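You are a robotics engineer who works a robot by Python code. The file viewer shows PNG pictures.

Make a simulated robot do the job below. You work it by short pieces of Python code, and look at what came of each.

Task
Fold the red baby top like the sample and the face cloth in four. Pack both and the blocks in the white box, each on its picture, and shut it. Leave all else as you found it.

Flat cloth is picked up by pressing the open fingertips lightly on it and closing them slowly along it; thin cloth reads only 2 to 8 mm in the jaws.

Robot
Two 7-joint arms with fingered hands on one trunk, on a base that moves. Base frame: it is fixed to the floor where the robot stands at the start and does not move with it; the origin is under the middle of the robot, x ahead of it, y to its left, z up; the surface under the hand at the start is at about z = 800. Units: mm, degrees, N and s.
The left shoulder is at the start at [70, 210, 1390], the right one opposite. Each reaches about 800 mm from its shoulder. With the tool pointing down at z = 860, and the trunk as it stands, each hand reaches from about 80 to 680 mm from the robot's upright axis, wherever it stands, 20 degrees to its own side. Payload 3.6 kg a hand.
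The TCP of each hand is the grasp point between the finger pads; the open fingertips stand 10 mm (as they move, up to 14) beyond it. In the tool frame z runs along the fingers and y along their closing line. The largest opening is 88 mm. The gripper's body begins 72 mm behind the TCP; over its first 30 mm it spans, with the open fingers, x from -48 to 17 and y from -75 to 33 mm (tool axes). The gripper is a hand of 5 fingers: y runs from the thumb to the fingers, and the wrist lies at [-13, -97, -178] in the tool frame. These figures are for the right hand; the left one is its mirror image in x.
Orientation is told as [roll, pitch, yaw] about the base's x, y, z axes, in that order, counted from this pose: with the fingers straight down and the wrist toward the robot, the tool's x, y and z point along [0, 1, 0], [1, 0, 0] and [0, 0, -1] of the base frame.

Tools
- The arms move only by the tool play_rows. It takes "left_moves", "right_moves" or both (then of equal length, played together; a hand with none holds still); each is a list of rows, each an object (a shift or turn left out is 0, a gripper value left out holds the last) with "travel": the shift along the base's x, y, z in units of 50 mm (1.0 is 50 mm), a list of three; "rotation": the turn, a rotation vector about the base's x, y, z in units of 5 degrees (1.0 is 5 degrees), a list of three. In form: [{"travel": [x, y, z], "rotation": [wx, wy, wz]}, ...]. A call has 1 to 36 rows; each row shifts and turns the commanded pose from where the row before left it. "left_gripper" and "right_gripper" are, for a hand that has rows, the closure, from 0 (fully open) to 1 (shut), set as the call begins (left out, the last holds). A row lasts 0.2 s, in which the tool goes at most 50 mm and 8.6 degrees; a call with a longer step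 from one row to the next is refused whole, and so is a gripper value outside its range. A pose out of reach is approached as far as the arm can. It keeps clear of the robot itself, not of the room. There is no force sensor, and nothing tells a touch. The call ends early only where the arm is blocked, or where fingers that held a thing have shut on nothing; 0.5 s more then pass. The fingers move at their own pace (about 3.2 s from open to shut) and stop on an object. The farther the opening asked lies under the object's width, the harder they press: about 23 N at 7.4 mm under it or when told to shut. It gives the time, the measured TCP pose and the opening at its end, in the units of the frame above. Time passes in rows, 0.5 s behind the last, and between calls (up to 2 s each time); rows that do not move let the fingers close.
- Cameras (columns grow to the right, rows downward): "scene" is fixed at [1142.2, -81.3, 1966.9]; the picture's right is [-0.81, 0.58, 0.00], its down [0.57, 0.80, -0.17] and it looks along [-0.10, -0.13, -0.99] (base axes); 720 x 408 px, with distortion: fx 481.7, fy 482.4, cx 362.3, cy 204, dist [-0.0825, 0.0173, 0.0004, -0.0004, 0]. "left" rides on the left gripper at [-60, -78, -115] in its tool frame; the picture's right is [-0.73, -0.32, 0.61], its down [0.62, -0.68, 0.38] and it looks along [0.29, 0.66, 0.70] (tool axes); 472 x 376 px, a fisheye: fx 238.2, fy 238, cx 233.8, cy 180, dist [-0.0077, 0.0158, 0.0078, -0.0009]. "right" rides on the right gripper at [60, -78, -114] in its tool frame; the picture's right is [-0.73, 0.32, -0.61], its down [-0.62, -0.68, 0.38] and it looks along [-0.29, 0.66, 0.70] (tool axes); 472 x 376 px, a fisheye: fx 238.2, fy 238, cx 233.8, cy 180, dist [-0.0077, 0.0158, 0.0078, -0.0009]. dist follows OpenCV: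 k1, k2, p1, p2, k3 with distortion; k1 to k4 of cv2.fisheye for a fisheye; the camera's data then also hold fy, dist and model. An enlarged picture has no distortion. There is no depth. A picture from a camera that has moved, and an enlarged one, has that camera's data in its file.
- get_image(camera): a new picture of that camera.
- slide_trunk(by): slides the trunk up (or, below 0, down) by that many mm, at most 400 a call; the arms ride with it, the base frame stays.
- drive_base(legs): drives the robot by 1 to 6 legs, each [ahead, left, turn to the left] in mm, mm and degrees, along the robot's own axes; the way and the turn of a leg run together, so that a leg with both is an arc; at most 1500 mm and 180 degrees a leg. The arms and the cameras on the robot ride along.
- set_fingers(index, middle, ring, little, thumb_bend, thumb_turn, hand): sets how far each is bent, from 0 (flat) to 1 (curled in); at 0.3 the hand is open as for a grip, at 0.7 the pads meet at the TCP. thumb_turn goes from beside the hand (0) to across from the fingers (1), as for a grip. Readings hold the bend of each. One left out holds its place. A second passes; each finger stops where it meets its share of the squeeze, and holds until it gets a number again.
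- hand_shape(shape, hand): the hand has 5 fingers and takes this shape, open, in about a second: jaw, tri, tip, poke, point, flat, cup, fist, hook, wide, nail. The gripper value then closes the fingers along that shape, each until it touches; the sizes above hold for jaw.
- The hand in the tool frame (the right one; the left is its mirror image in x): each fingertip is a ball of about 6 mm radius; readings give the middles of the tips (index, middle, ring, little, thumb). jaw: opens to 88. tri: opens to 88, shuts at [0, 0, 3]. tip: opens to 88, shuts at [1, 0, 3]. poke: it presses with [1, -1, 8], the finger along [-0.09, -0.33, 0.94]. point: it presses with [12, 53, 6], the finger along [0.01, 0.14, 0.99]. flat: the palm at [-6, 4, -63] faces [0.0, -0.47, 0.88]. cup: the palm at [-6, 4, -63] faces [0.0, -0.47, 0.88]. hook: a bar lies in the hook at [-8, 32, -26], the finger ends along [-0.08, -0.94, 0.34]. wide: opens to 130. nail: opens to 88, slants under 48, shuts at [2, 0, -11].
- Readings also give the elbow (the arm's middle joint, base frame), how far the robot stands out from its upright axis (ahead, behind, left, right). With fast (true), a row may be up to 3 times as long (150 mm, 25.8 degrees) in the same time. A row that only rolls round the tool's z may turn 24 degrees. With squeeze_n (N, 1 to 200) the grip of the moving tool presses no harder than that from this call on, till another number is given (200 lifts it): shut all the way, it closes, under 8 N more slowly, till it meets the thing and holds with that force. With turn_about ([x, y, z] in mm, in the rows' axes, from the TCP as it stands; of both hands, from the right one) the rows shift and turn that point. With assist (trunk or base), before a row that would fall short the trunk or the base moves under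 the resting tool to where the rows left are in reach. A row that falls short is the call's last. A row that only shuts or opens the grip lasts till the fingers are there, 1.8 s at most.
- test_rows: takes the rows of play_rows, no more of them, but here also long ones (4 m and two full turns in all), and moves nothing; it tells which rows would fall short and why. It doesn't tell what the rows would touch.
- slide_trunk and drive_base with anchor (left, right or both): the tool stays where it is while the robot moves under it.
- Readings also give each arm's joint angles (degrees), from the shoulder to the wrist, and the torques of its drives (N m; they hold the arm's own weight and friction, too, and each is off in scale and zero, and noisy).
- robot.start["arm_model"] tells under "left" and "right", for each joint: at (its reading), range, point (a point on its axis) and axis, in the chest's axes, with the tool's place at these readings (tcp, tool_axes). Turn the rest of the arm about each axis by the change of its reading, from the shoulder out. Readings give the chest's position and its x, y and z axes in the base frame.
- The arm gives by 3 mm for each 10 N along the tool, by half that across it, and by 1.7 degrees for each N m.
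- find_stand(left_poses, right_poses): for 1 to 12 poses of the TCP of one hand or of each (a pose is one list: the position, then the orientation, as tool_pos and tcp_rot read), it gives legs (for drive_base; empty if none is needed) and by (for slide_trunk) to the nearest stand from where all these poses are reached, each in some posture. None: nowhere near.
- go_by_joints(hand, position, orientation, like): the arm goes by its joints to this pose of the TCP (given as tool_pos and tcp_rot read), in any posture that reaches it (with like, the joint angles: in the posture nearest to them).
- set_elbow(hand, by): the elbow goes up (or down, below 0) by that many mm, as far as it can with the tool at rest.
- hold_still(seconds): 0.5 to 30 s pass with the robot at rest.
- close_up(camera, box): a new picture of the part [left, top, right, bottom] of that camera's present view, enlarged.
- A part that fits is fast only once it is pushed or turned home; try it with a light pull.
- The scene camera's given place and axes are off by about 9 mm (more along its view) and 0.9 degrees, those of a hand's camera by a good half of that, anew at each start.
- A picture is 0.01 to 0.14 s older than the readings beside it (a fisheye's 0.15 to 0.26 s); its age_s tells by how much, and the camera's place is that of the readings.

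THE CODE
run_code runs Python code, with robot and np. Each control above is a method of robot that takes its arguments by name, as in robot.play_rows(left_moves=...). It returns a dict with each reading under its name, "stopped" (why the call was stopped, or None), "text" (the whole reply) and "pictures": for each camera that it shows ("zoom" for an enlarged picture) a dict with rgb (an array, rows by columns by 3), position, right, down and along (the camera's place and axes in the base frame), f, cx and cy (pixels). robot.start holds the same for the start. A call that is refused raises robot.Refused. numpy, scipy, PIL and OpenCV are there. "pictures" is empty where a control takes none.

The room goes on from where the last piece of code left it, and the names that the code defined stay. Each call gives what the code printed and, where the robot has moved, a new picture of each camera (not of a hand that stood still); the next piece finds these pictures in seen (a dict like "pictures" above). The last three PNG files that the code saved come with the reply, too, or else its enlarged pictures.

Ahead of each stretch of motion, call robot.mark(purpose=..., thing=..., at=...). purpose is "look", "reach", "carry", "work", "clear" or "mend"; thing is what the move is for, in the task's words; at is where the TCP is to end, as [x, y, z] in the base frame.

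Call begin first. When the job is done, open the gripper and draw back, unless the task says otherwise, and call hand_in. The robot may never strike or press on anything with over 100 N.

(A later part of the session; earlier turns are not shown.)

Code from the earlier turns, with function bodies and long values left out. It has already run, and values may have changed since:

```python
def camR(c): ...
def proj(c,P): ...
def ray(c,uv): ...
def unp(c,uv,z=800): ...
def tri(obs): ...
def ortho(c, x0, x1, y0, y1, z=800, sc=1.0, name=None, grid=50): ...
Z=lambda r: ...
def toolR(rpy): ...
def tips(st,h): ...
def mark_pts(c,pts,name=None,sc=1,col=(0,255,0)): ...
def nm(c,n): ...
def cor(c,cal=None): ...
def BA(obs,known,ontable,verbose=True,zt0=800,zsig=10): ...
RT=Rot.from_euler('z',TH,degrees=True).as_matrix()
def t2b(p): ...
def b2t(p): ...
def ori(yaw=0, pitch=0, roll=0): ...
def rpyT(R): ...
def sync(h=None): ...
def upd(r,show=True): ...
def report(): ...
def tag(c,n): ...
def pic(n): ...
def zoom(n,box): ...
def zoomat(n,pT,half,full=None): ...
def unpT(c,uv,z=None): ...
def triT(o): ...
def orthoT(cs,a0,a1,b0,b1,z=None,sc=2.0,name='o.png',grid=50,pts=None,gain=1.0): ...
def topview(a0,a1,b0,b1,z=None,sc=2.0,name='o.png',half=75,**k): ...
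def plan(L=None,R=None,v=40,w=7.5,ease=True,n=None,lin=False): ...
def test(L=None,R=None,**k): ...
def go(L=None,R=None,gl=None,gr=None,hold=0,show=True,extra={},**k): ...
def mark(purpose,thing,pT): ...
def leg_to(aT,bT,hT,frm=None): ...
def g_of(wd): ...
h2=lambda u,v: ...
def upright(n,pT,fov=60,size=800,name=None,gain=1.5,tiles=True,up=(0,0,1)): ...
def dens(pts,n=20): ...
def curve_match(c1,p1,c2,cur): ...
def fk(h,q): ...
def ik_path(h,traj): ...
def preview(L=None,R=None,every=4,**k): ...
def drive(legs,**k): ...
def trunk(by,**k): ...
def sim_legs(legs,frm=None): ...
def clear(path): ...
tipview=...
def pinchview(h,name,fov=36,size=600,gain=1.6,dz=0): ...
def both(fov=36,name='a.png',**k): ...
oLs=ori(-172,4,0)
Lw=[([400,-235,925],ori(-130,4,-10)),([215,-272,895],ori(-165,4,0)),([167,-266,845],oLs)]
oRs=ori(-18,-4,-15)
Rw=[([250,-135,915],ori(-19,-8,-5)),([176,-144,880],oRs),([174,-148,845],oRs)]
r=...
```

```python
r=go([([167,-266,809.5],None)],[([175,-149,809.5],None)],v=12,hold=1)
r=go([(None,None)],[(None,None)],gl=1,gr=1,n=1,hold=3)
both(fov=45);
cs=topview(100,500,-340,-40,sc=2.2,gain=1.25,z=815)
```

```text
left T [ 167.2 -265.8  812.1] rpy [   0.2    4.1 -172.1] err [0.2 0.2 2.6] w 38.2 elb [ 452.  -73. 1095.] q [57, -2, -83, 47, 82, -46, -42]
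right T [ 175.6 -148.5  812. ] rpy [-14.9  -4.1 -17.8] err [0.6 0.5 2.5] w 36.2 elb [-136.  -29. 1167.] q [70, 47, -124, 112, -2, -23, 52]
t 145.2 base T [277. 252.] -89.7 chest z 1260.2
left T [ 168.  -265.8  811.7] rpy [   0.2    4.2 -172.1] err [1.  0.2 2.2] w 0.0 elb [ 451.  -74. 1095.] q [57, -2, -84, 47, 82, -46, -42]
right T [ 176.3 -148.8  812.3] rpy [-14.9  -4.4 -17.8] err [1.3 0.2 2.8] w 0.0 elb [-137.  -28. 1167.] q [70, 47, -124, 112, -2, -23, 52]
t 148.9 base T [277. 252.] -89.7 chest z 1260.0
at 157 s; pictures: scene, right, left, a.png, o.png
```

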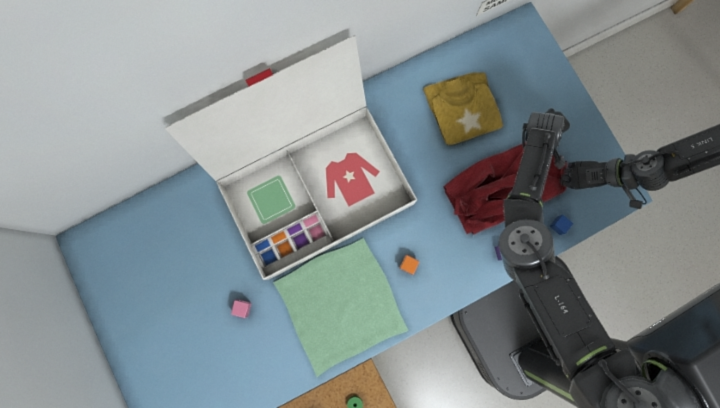

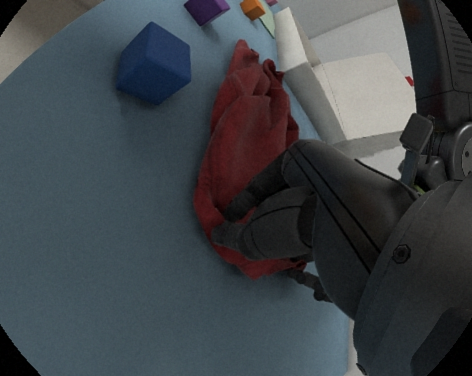

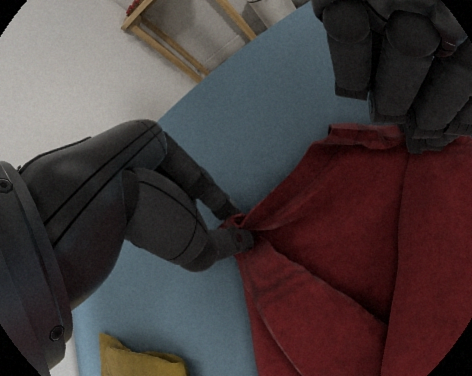

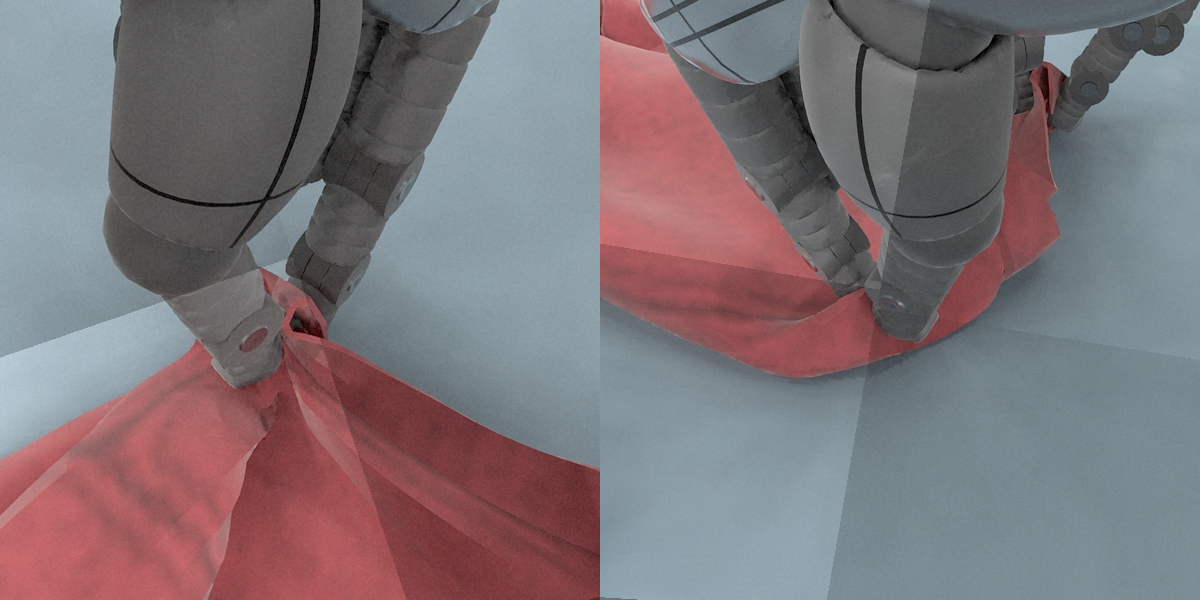

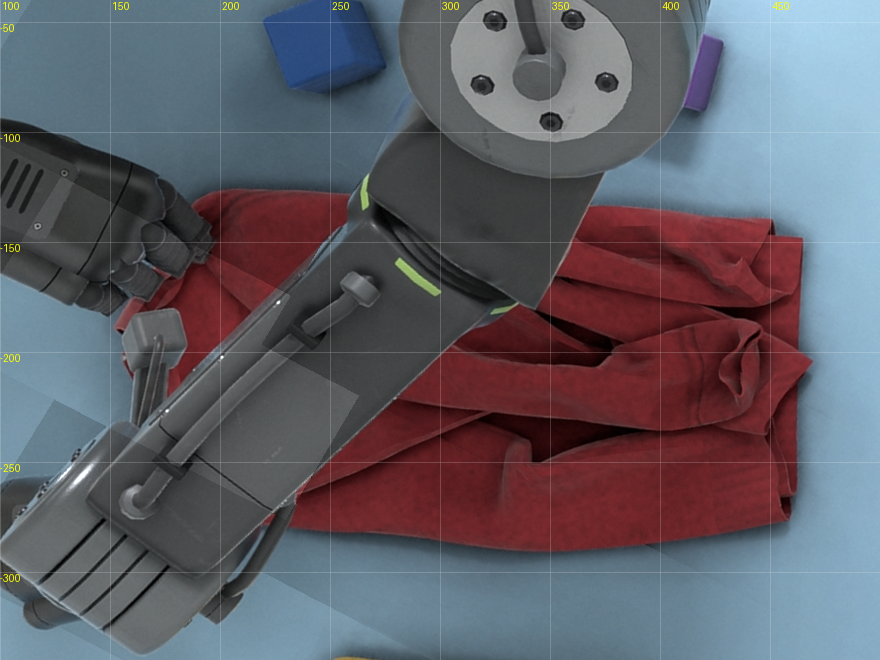

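```python
Lw=[([180,-266,840],ori(-172,4)),([225,-267,893],ori(-173,0)),([305,-268,942],ori(-175,-8)),([385,-268,905],ori(-176,-18))]
Rw=[([187,-149,838],ori(-16,-4,-15)),([230,-149,888],ori(-12,0,-15)),([305,-149,934],ori(-10,8,-15)),([380,-149,901],ori(-8,16,-15))]
r=preview(Lw,Rw,v=18)
if 'every row' in r['text']:
    mark('work','red baby top',[383,-208,903])
    r=go(Lw,Rw,v=18,hold=1)
    vl=upright('left',[370,-210,840],75,900,'b.png',gain=1.6,up=(1,0,0.3))
    vr=upright('right',[370,-200,840],75,900,'c.png',gain=1.6)
    cs=topview(200,540,-340,-60,sc=2.4,gain=1.25,z=815)
```

```text
left 4 q [ 60.   8. -82.  63.  82. -50. -36.] elb [ 506.  -84. 1110.] wr [ 287. -267. 1046.] 0.0
left 8 q [ 62.  21. -79.  77.  88. -52. -39.] elb [ 574.  -79. 1126.] wr [ 355. -268. 1087.] 0.0
left 12 q [ 61.  33. -75.  84. 100. -51. -50.] elb [ 634.  -57. 1136.] wr [ 436. -270. 1102.] 0.0
left 16 q [ 55.  40. -73.  78. 119. -51. -74.] elb [ 667.  -26. 1124.] wr [ 522. -270. 1054.] 0.0
left 17 q [ 54.  41. -73.  76. 121. -52. -78.] elb [ 668.  -23. 1121.] wr [ 533. -270. 1044.] 0.0
right 4 q [  79.   44. -125.  118.   15.  -27.   40.] elb [-126.  -49. 1198.] wr [ 111.  -90. 1031.] 0.0
right 8 q [  87.   34. -122.  121.   33.  -36.   33.] elb [ -83.  -85. 1229.] wr [ 173.  -98. 1087.] 0.0
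right 12 q [  90.   21. -117.  116.   48.  -45.   29.] elb [ -15. -114. 1246.] wr [ 249. -104. 1121.] 0.0
right 16 q [  86.    6. -116.  102.   56.  -50.   24.] elb [  66. -124. 1227.] wr [ 330. -109. 1102.] 0.0
right 17 q [  85.    4. -116.   99.   57.  -50.   23.] elb [  77. -123. 1222.] wr [ 340. -109. 1096.] 0.0
17 rows: every row is in reach
left fingertips at the last pose, as now bent (base frame): [[772.0, -111.0, 902.0], [785.0, -122.0, 951.0], [788.0, -137.0, 957.0], [788.0, -147.0, 960.0], [783.0, -115.0, 899.0]]
right fingertips at the last pose, as now bent (base frame): [[791.0, 1.0, 895.0], [795.0, 6.0, 949.0], [792.0, -5.0, 959.0], [791.0, -14.0, 965.0], [781.0, 4.0, 900.0]]
left T [ 385.  -267.5  905.3] rpy [   0.3  -17.9 -175.9] err [-0.   0.5  0.3] w 0.0 elb [ 667.  -12. 1104.] q [48, 40, -63, 78, 113, -55, -74]
right T [ 380.6 -149.3  900.8] rpy [-15.   15.7  -8. ] err [ 0.6 -0.3 -0.2] w 0.0 elb [  85. -126. 1242.] q [89, 2, -120, 100, 57, -46, 28]
t 164.4 base T [277. 252.] -89.7 chest z 1261.9
at 165 s; pictures: scene, right, left, b.png, c.png, o.png
```

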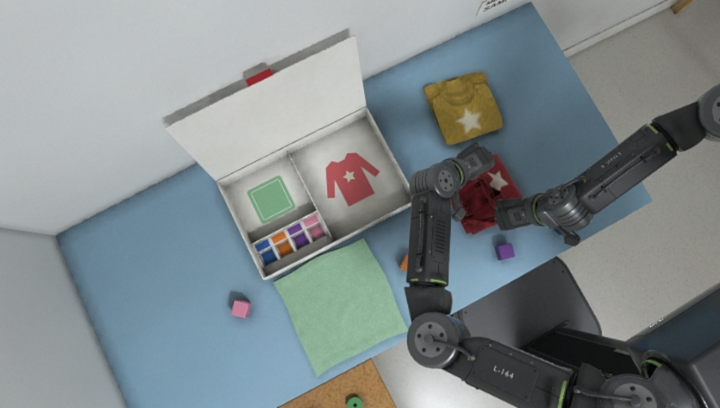

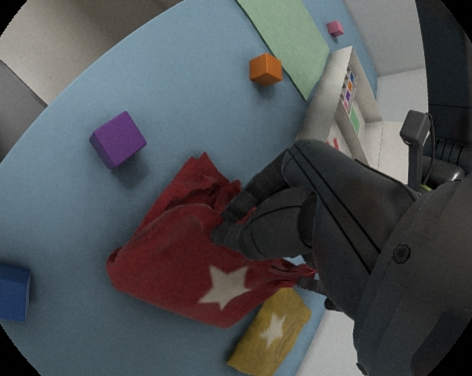

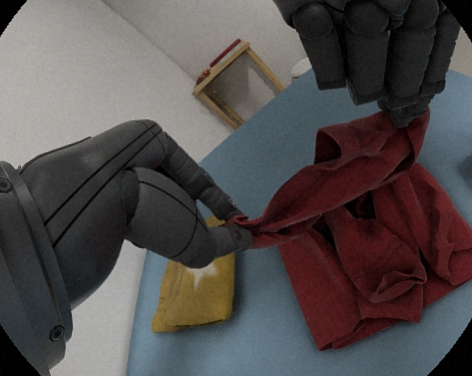

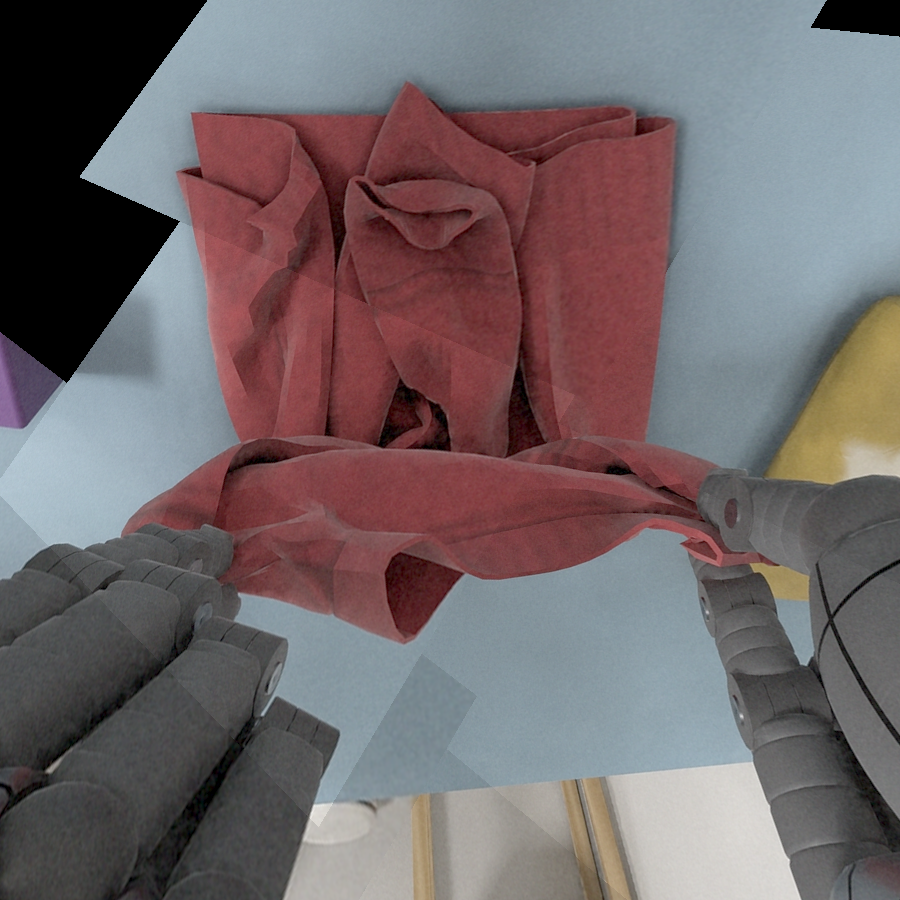

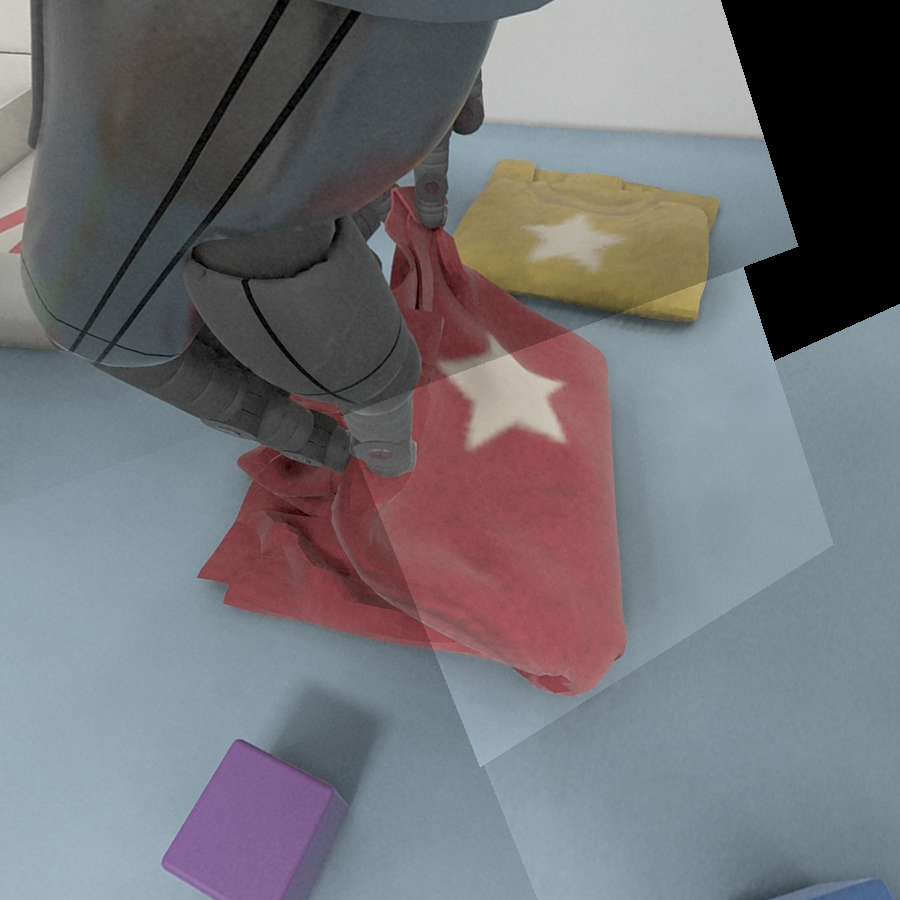

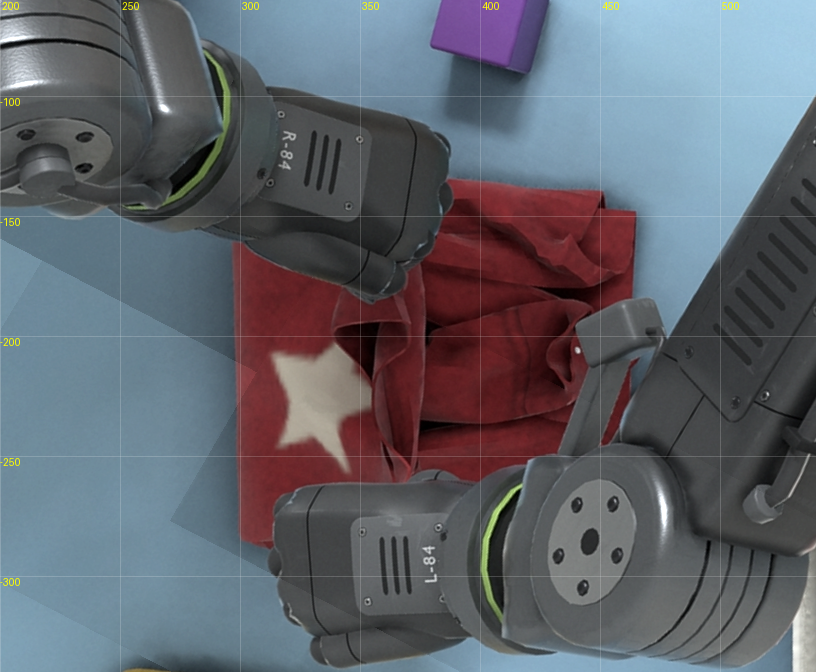

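```python
Lw=[([420,-268,868],ori(-172,-22)),([436,-268,838],ori(-170,-25))]
Rw=[([414,-148,866],ori(-8,26,-15)),([430,-147,836],ori(-8,32,-15))]
r=preview(Lw,Rw,v=14)
if 'every row' in r['text']:
    mark('work','red baby top',[433,-208,837])
    r=go(Lw,Rw,v=14,hold=1)
    vl=upright('left',[400,-210,825],70,900,'b.png',gain=1.6)
    vr=upright('right',[390,-190,825],75,900,'c.png',gain=1.6)
    cs=topview(200,540,-340,-60,sc=2.4,gain=1.25,z=820)
```

```text
left 4 q [ 45.  41. -63.  72. 121. -54. -85.] elb [ 6.710e+02 -1.000e+00  1.093e+03] wr [ 570. -261. 1005.] 0.0
left 8 q [ 41.  39. -62.  62. 130. -55. -98.] elb [ 664.    6. 1079.] wr [ 599. -252.  958.] 0.0
right 4 q [  84.   -9. -120.   85.   67.  -52.   18.] elb [ 144. -115. 1217.] wr [ 398. -112. 1072.] 0.0
right 8 q [  77.  -19. -122.   68.   73.  -57.    9.] elb [ 194.  -90. 1183.] wr [ 445. -115. 1036.] 0.0
8 rows: every row is in reach
left fingertips at the last pose, as now bent (base frame): [[821.0, -120.0, 836.0], [842.0, -128.0, 882.0], [847.0, -142.0, 887.0], [849.0, -152.0, 890.0], [831.0, -123.0, 831.0]]
right fingertips at the last pose, as now bent (base frame): [[838.0, -3.0, 827.0], [857.0, -3.0, 879.0], [857.0, -15.0, 888.0], [857.0, -24.0, 894.0], [830.0, -1.0, 835.0]]
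left T [ 435.8 -267.9  838.7] rpy [   0.3  -24.9 -170.2] err [-0.2  0.1  0.7] w 0.0 elb [ 662.   15. 1069.] q [38, 38, -55, 64, 124, -56, -94]
right T [ 430.5 -147.   836.2] rpy [-14.5  31.8  -8.1] err [0.5 0.  0.2] w 0.0 elb [ 175.  -87. 1154.] q [71, -15, -113, 69, 64, -64, 6]
t 166.7 base T [277. 252.] -89.7 chest z 1259.8
at 168 s; pictures: scene, right, left, b.png, c.png, o.png
```

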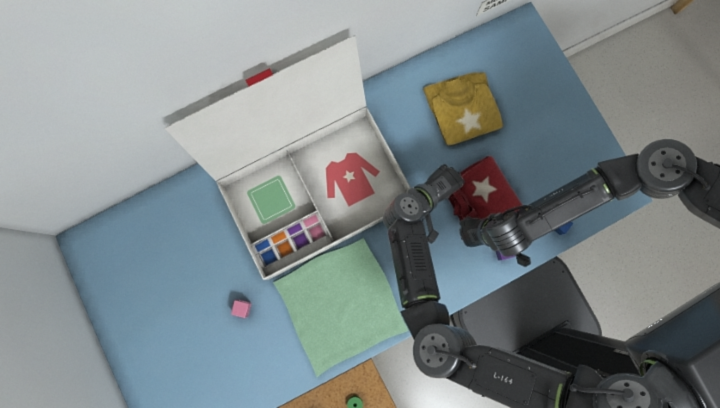

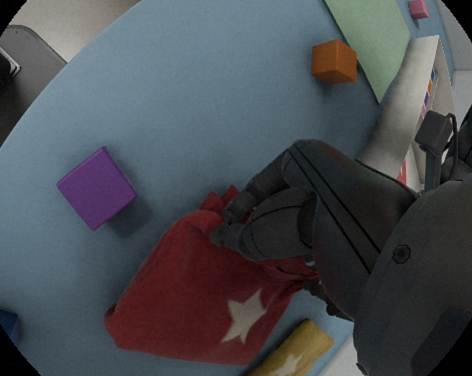

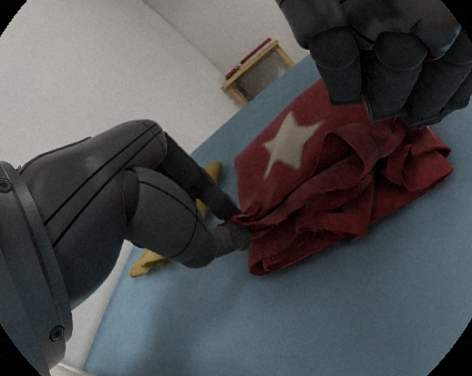

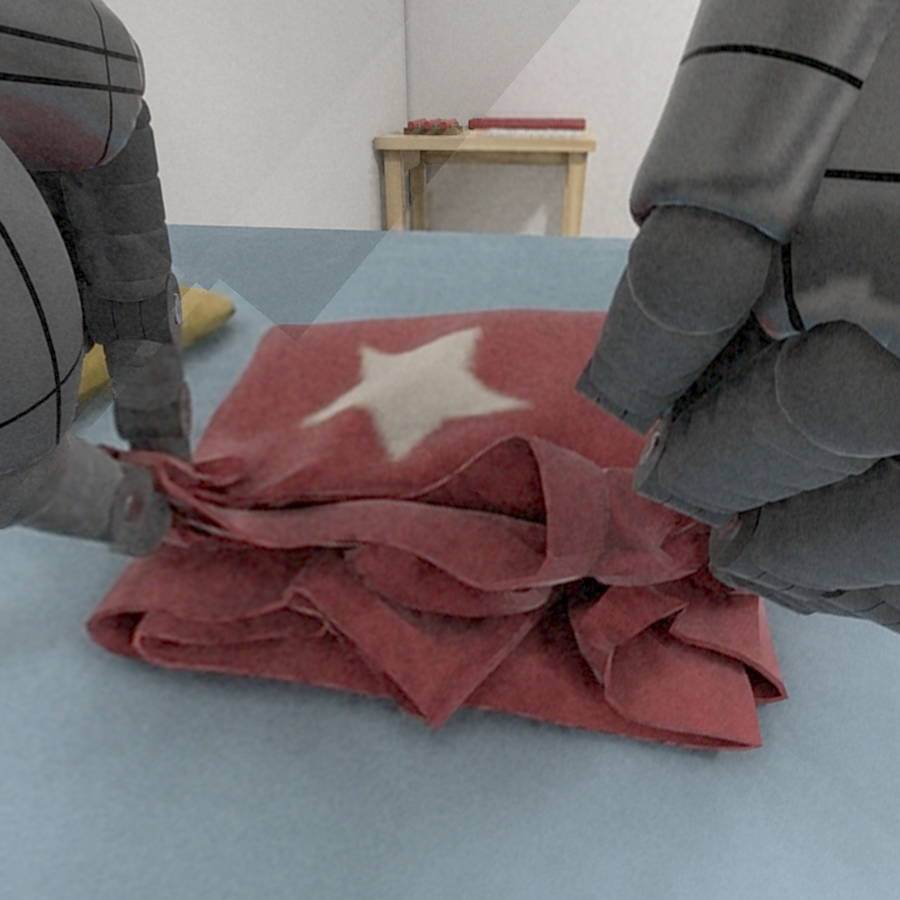

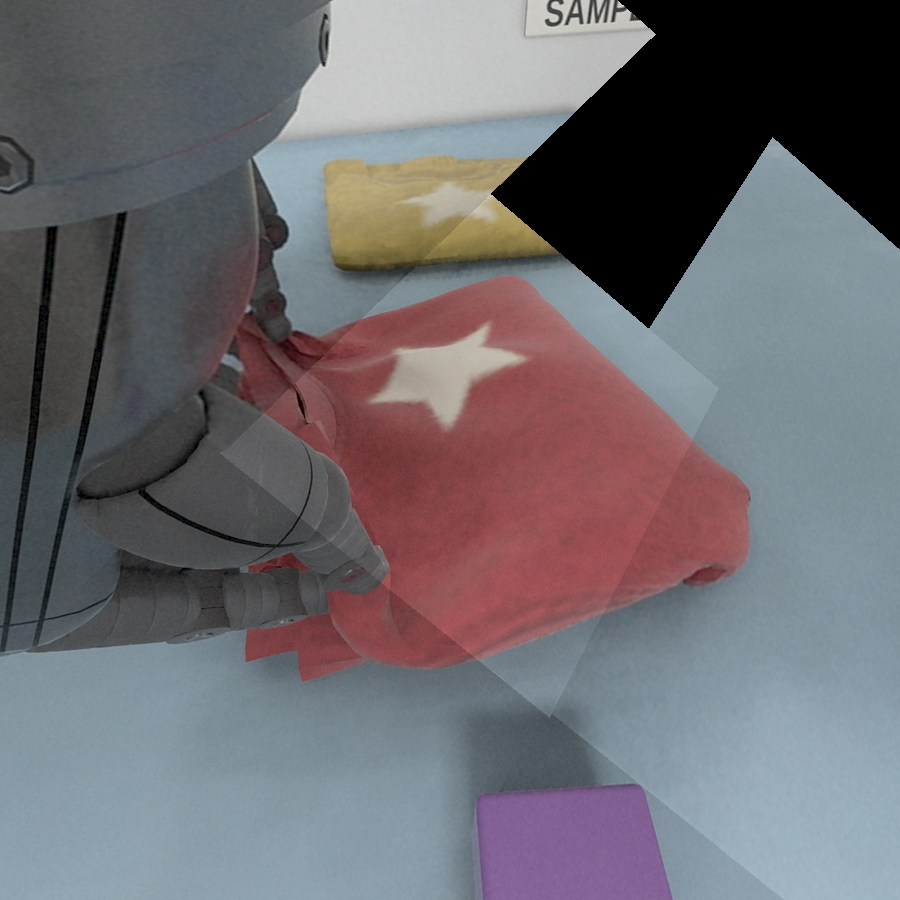

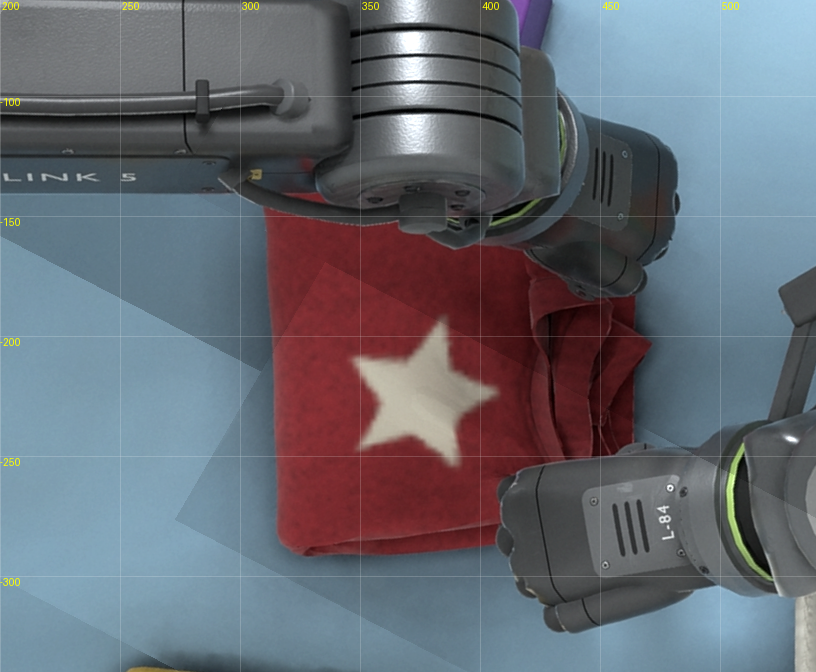

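```python
r=go([([436,-269,833],None)],[([431,-146,831],None)],v=8,show=False)
mark('clear','red baby top',[460,-208,920])
r=go([(None,None)],[(None,None)],gl=g_of(22),gr=g_of(22),n=1,show=False)
r=go([([446,-270,848],None),([490,-262,895],ori(-160,-20)),([600,-160,940],ori(-125,-8))],[([440,-144,848],None),([450,-125,895],ori(-15,25,-12)),([400,-40,940],ori(-45,0,0))],v=28)
cs=topview(180,540,-560,-90,sc=2.1,gain=1.25,z=820)
vl=upright('left',[390,-210,820],40,800,'b.png',gain=1.5)
vr=upright('right',[390,-210,820],45,800,'c.png',gain=1.5)
```

```text
left T [ 600.1 -160.3  940.8] rpy [   0.2   -7.8 -125.1] err [ 0.1 -0.3  0.8] w 22.0 elb [ 796.  161. 1245.] q [34, 90, -65, 120, 75, -18, -3]
right T [400.4 -40.1 940.2] rpy [  0.2  -0.4 -45.2] err [ 0.4 -0.1  0.2] w 22.8 elb [  65. -112. 1166.] q [74, 6, -109, 125, 27, -77, 85]
t 173.0 base T [277. 252.] -89.7 chest z 1259.9
at 173 s; pictures: scene, right, left, o.png, b.png, c.png
```

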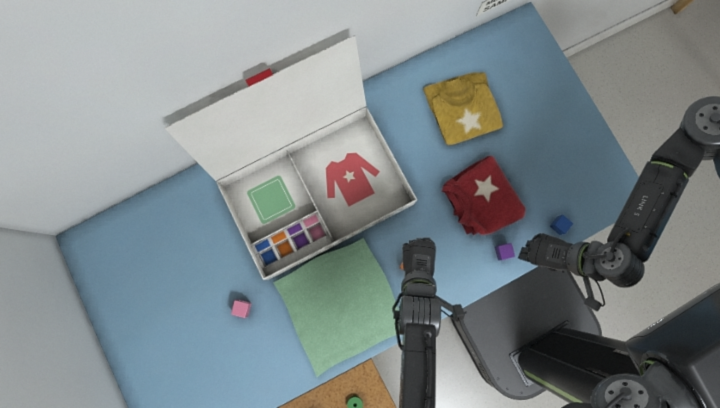

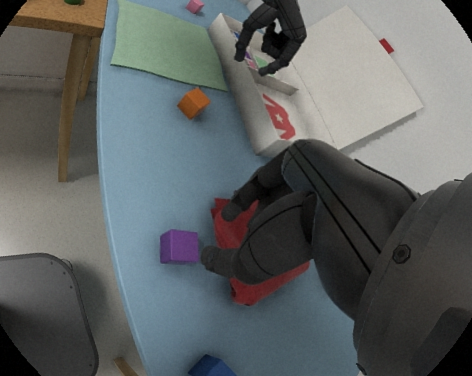

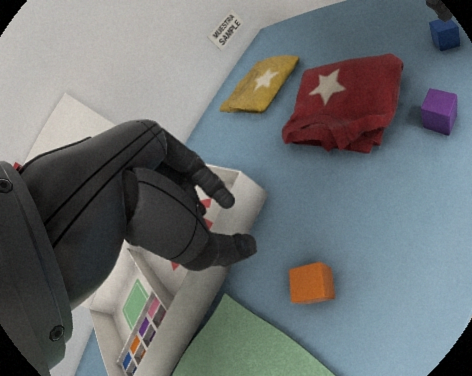

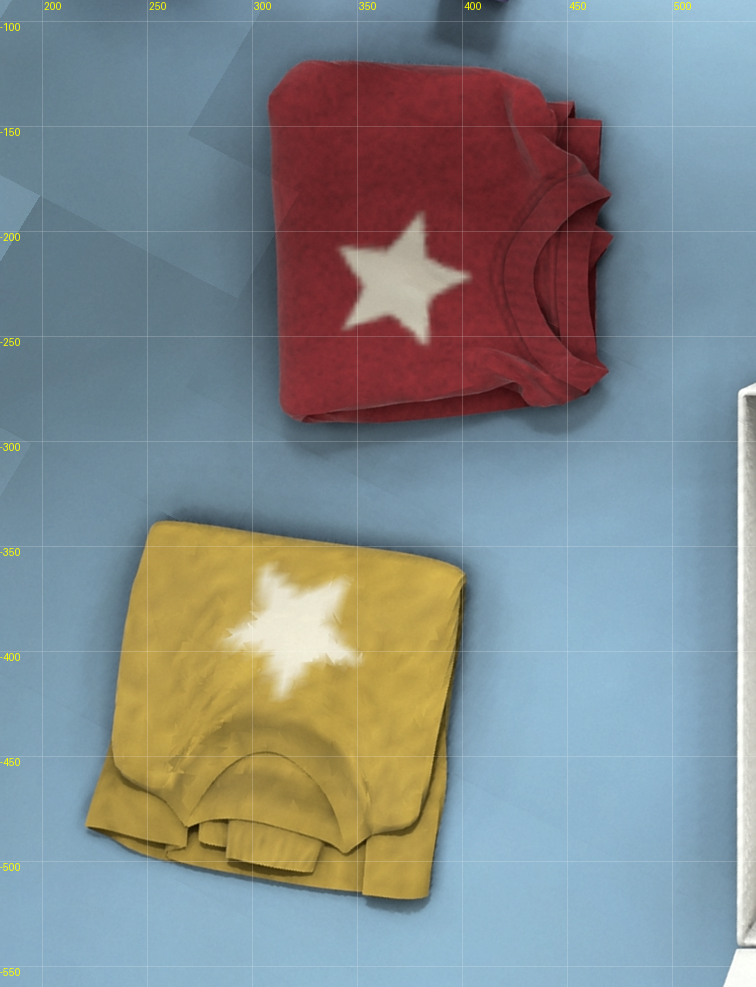

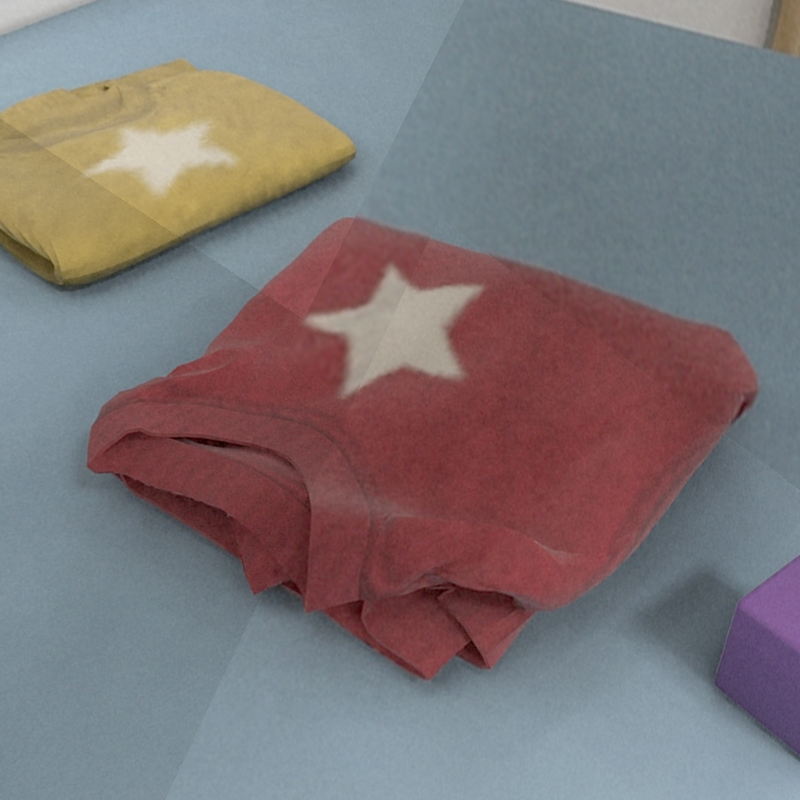

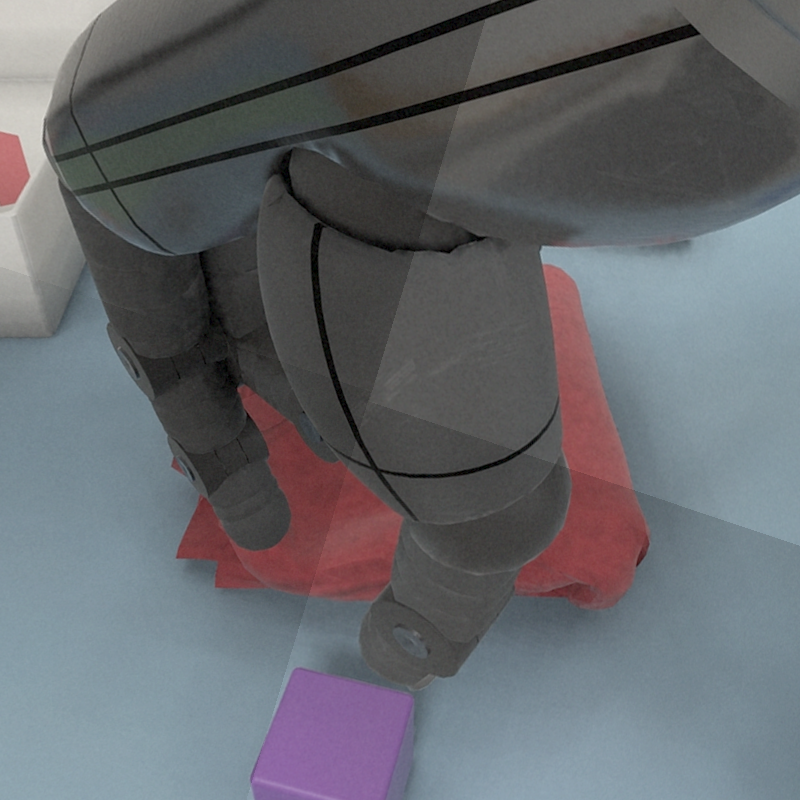

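```python
mark('reach','face cloth',[853,-160,940])
lg,_=leg_to(528,248,-90);r=drive([lg])
cs=topview(560,1080,-330,100,sc=2.0,gain=1.1,z=803)
```

```text
left T [ 852.3 -162.2  941.2] rpy [   0.2   -7.8 -125.1] err [0. 0. 0.] w 22.0 elb [1050.  160. 1245.] q [34, 90, -65, 120, 75, -18, -3]
right T [652.3 -42.8 940.4] rpy [  0.3  -0.4 -45. ] err [0. 0. 0.] w 22.8 elb [ 318. -115. 1166.] q [74, 6, -109, 125, 27, -77, 85]
t 175.1 base T [532. 250.] -89.6 chest z 1259.9
at 175 s; pictures: scene, right, left, o.png
```

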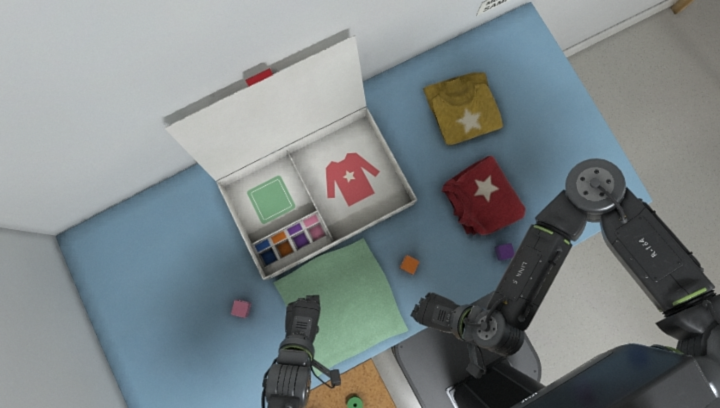

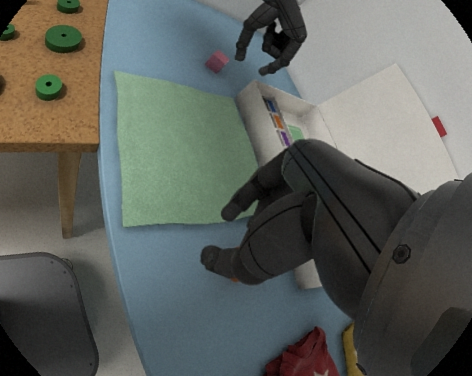

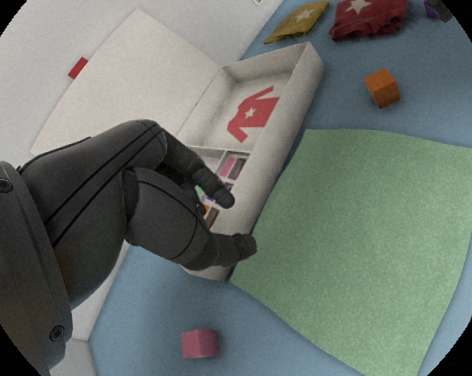

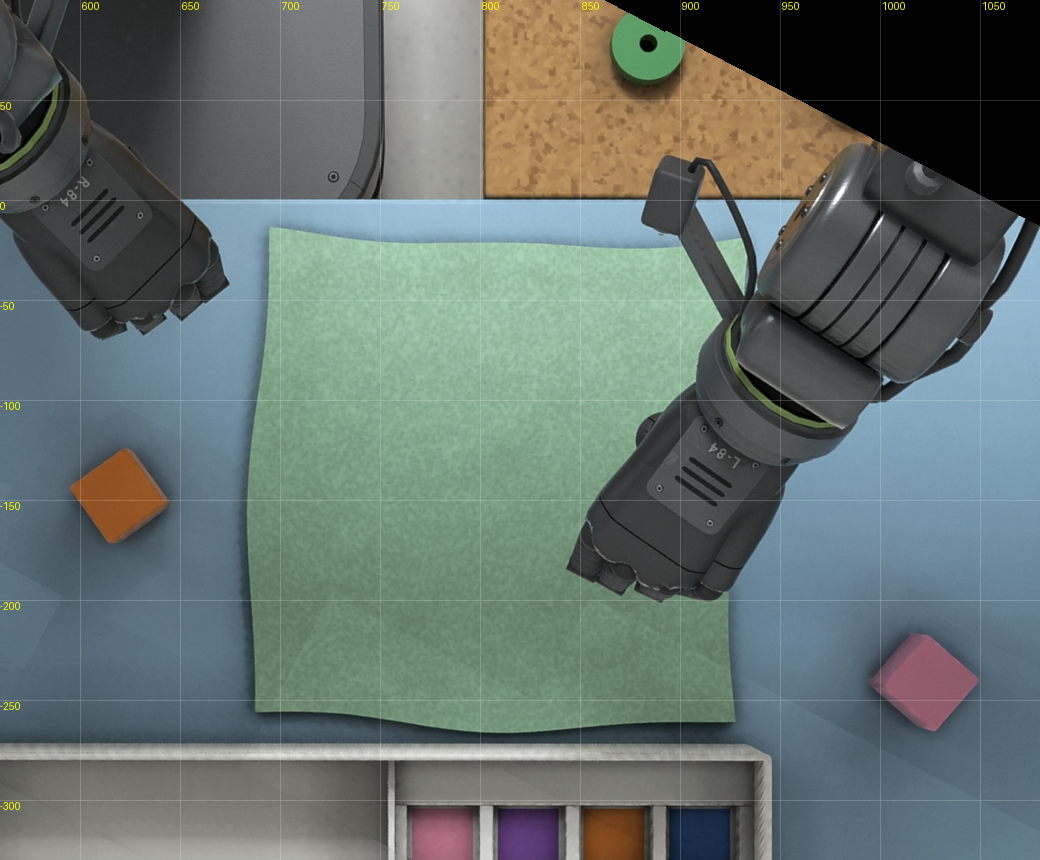

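```python
Lw=[([905,-55,880],ori(-98,-4)),([916,-30,830],ori(-92,-3))]
Rw=[([700,-26,880],ori(-72,-3)),([712,-25,830],ori(-82,-3))]
r=preview(Lw,Rw,v=30)
if 'every row' in r['text']:
    mark('reach','face cloth',[916,-30,809])
    r=go(Lw,Rw,v=30,gl=g_of(34),gr=g_of(34),hold=1)
    vl=tipview('left','a.png',zt=804);vr=tipview('right','b.png',zt=804)
```

```text
left 4 q [ 32. 100. -83. 129.  -7. -18.  86.] elb [1049.  194. 1283.] wr [ 937.   26. 1072.] 0.0
left 8 q [ 27.  93. -94. 123. -33. -32. 116.] elb [1050.  181. 1249.] wr [ 932.   76. 1002.] 0.0
right 4 q [  76.  -12. -119.  113.   29.  -81.  114.] elb [ 410. -104. 1174.] wr [ 632.   60. 1078.] 28.3
right 8 q [  69.  -23. -129.   93.   34.  -81.  131.] elb [ 465.  -69. 1143.] wr [ 679.   69. 1000.] 23.7
8 rows: right hand would fall short: row 6, 7 (row 6: joint 2, 6 at its end (1 is at the shoulder); short by 16.0 mm and 4.0 degrees; the last pose is in reach with the trunk moved by -400.0 mm; with assist the robot looks for a place from which the rows are in reach)
left fingertips at the last pose, as now bent (base frame): [[1329.0, 24.0, 827.0], [1340.0, 45.0, 869.0], [1354.0, 45.0, 876.0], [1363.0, 45.0, 881.0], [1335.0, 58.0, 825.0]]
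right fingertips at the last pose, as now bent (base frame): [[1131.0, 59.0, 828.0], [1124.0, 82.0, 870.0], [1111.0, 85.0, 875.0], [1102.0, 86.0, 881.0], [1132.0, 94.0, 827.0]]
at 175 s; pictures: scene
```

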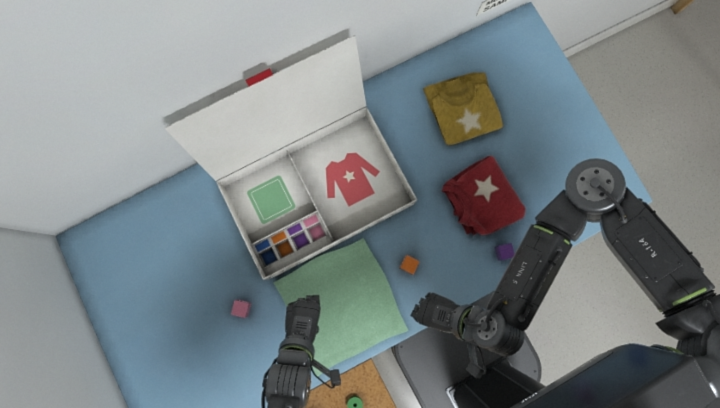

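```python
Rw=[([700,-28,880],ori(-58,-3,12)),([712,-26,830],ori(-66,-3,22))]
r=preview(Lw,Rw,v=30)
if 'every row' in r['text']:
    mark('reach','face cloth',[916,-30,809])
    r=go(Lw,Rw,v=30,gl=g_of(34),gr=g_of(34),hold=1)
    vl=tipview('left','a.png',zt=804);vr=tipview('right','b.png',zt=804)
```

```text
left 4 q [ 32. 100. -83. 129.  -7. -18.  86.] elb [1049.  194. 1283.] wr [ 937.   26. 1072.] 0.0
left 8 q [ 27.  93. -94. 123. -33. -32. 116.] elb [1050.  181. 1249.] wr [ 932.   76. 1002.] 0.0
right 4 q [  67.    2. -112.  117.   18.  -75.   98.] elb [ 341. -100. 1129.] wr [ 596.   31. 1073.] 0.0
right 8 q [  57.    1. -118.  104.    2.  -64.  118.] elb [ 343.  -70. 1079.] wr [598.  38. 985.] 0.0
8 rows: every row is in reach
left fingertips at the last pose, as now bent (base frame): [[1329.0, 24.0, 827.0], [1340.0, 45.0, 869.0], [1354.0, 45.0, 876.0], [1363.0, 45.0, 881.0], [1335.0, 58.0, 825.0]]
right fingertips at the last pose, as now bent (base frame): [[1137.0, 59.0, 828.0], [1109.0, 74.0, 864.0], [1094.0, 73.0, 864.0], [1083.0, 72.0, 866.0], [1127.0, 93.0, 827.0]]
left T [917.7 -28.9 829.5] rpy [  0.   -3.4 -92. ] err [ 1.7  1.1 -0.5] w 31.8 elb [1051.  192. 1245.] q [58, 94, -125, 123, -33, -32, 114]
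right T [714.3 -25.6 829.5] rpy [ 21.8  -3.  -66.1] err [ 2.3  0.4 -0.5] w 33.6 elb [ 329.  -51. 1053.] q [50, 4, -112, 104, 0, -65, 110]
t 177.3 base T [532. 250.] -89.5 chest z 1259.5
left tips T [[917.1, -51.9, 828.0], [918.5, -6.3, 825.2]]
right tips T [[723.7, -45.5, 828.0], [705.1, -3.8, 826.8]]
at 177 s; pictures: scene, right, left, a.png, b.png
```

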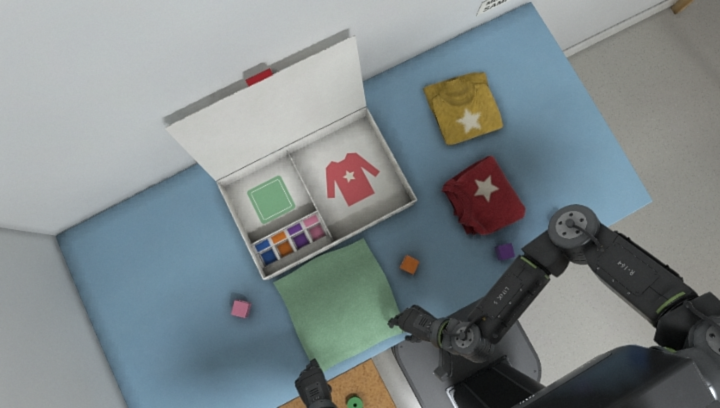

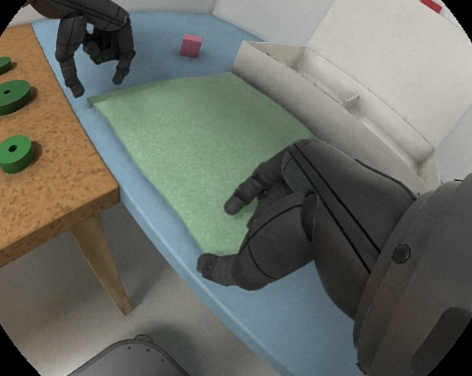

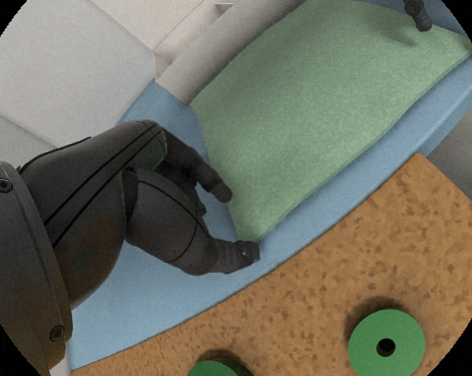

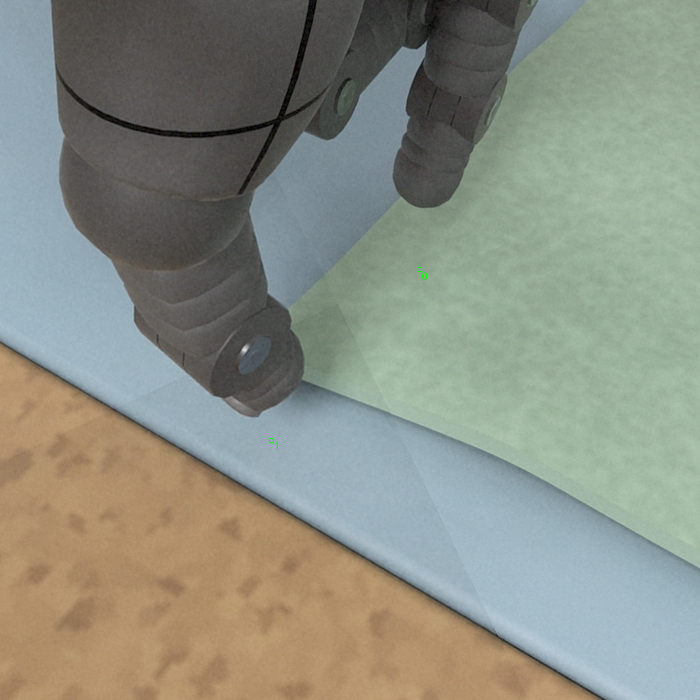

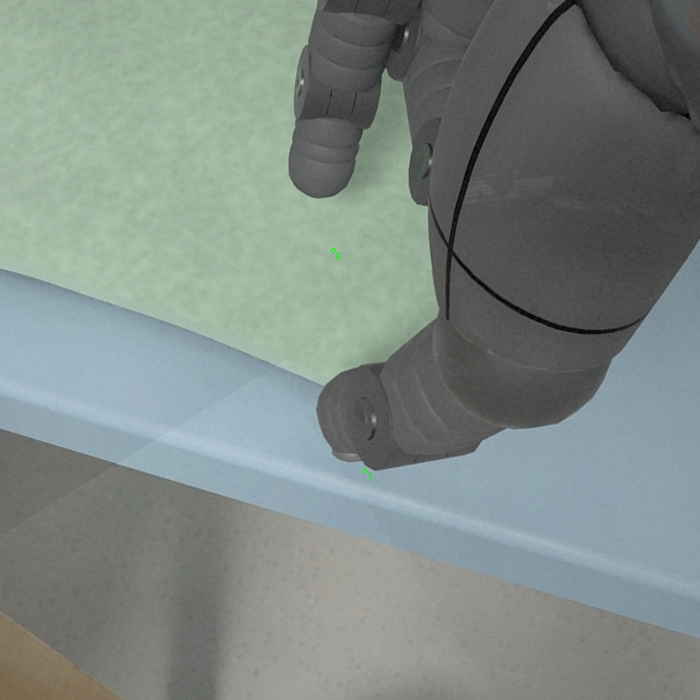

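```python
r=go([([915,-30,808.5],None)],[([710,-26,808],None)],v=9,hold=1)
r=go([(None,None)],[(None,None)],gl=1,gr=1,n=1,hold=3)
both(fov=40);
cs=topview(620,1000,-300,60,sc=2.2,gain=1.1,z=803)
```

```text
left T [916.6 -29.3 811. ] rpy [  0.   -3.  -92.1] err [1.6 0.7 2.5] w 34.4 elb [1051.  174. 1233.] q [57, 90, -126, 120, -36, -33, 119]
right T [711.6 -25.4 811.1] rpy [ 22.   -2.8 -66. ] err [1.6 0.6 3.1] w 34.8 elb [ 327.  -43. 1045.] q [48, 4, -113, 101, -2, -62, 110]
t 178.9 base T [532. 250.] -89.6 chest z 1259.7
left T [916.1 -30.1 810.8] rpy [  0.   -3.5 -92.1] err [ 1.1 -0.1  2.3] w 0.6 elb [1051.  174. 1233.] q [57, 90, -126, 120, -37, -34, 120]
right T [712.5 -25.2 810.7] rpy [ 22.1  -3.1 -66.1] err [2.5 0.8 2.7] w 0.0 elb [ 328.  -43. 1045.] q [48, 4, -113, 101, -2, -62, 110]
t 182.6 base T [532. 250.] -89.5 chest z 1259.6
at 183 s; pictures: scene, right, left, a.png, o.png
```

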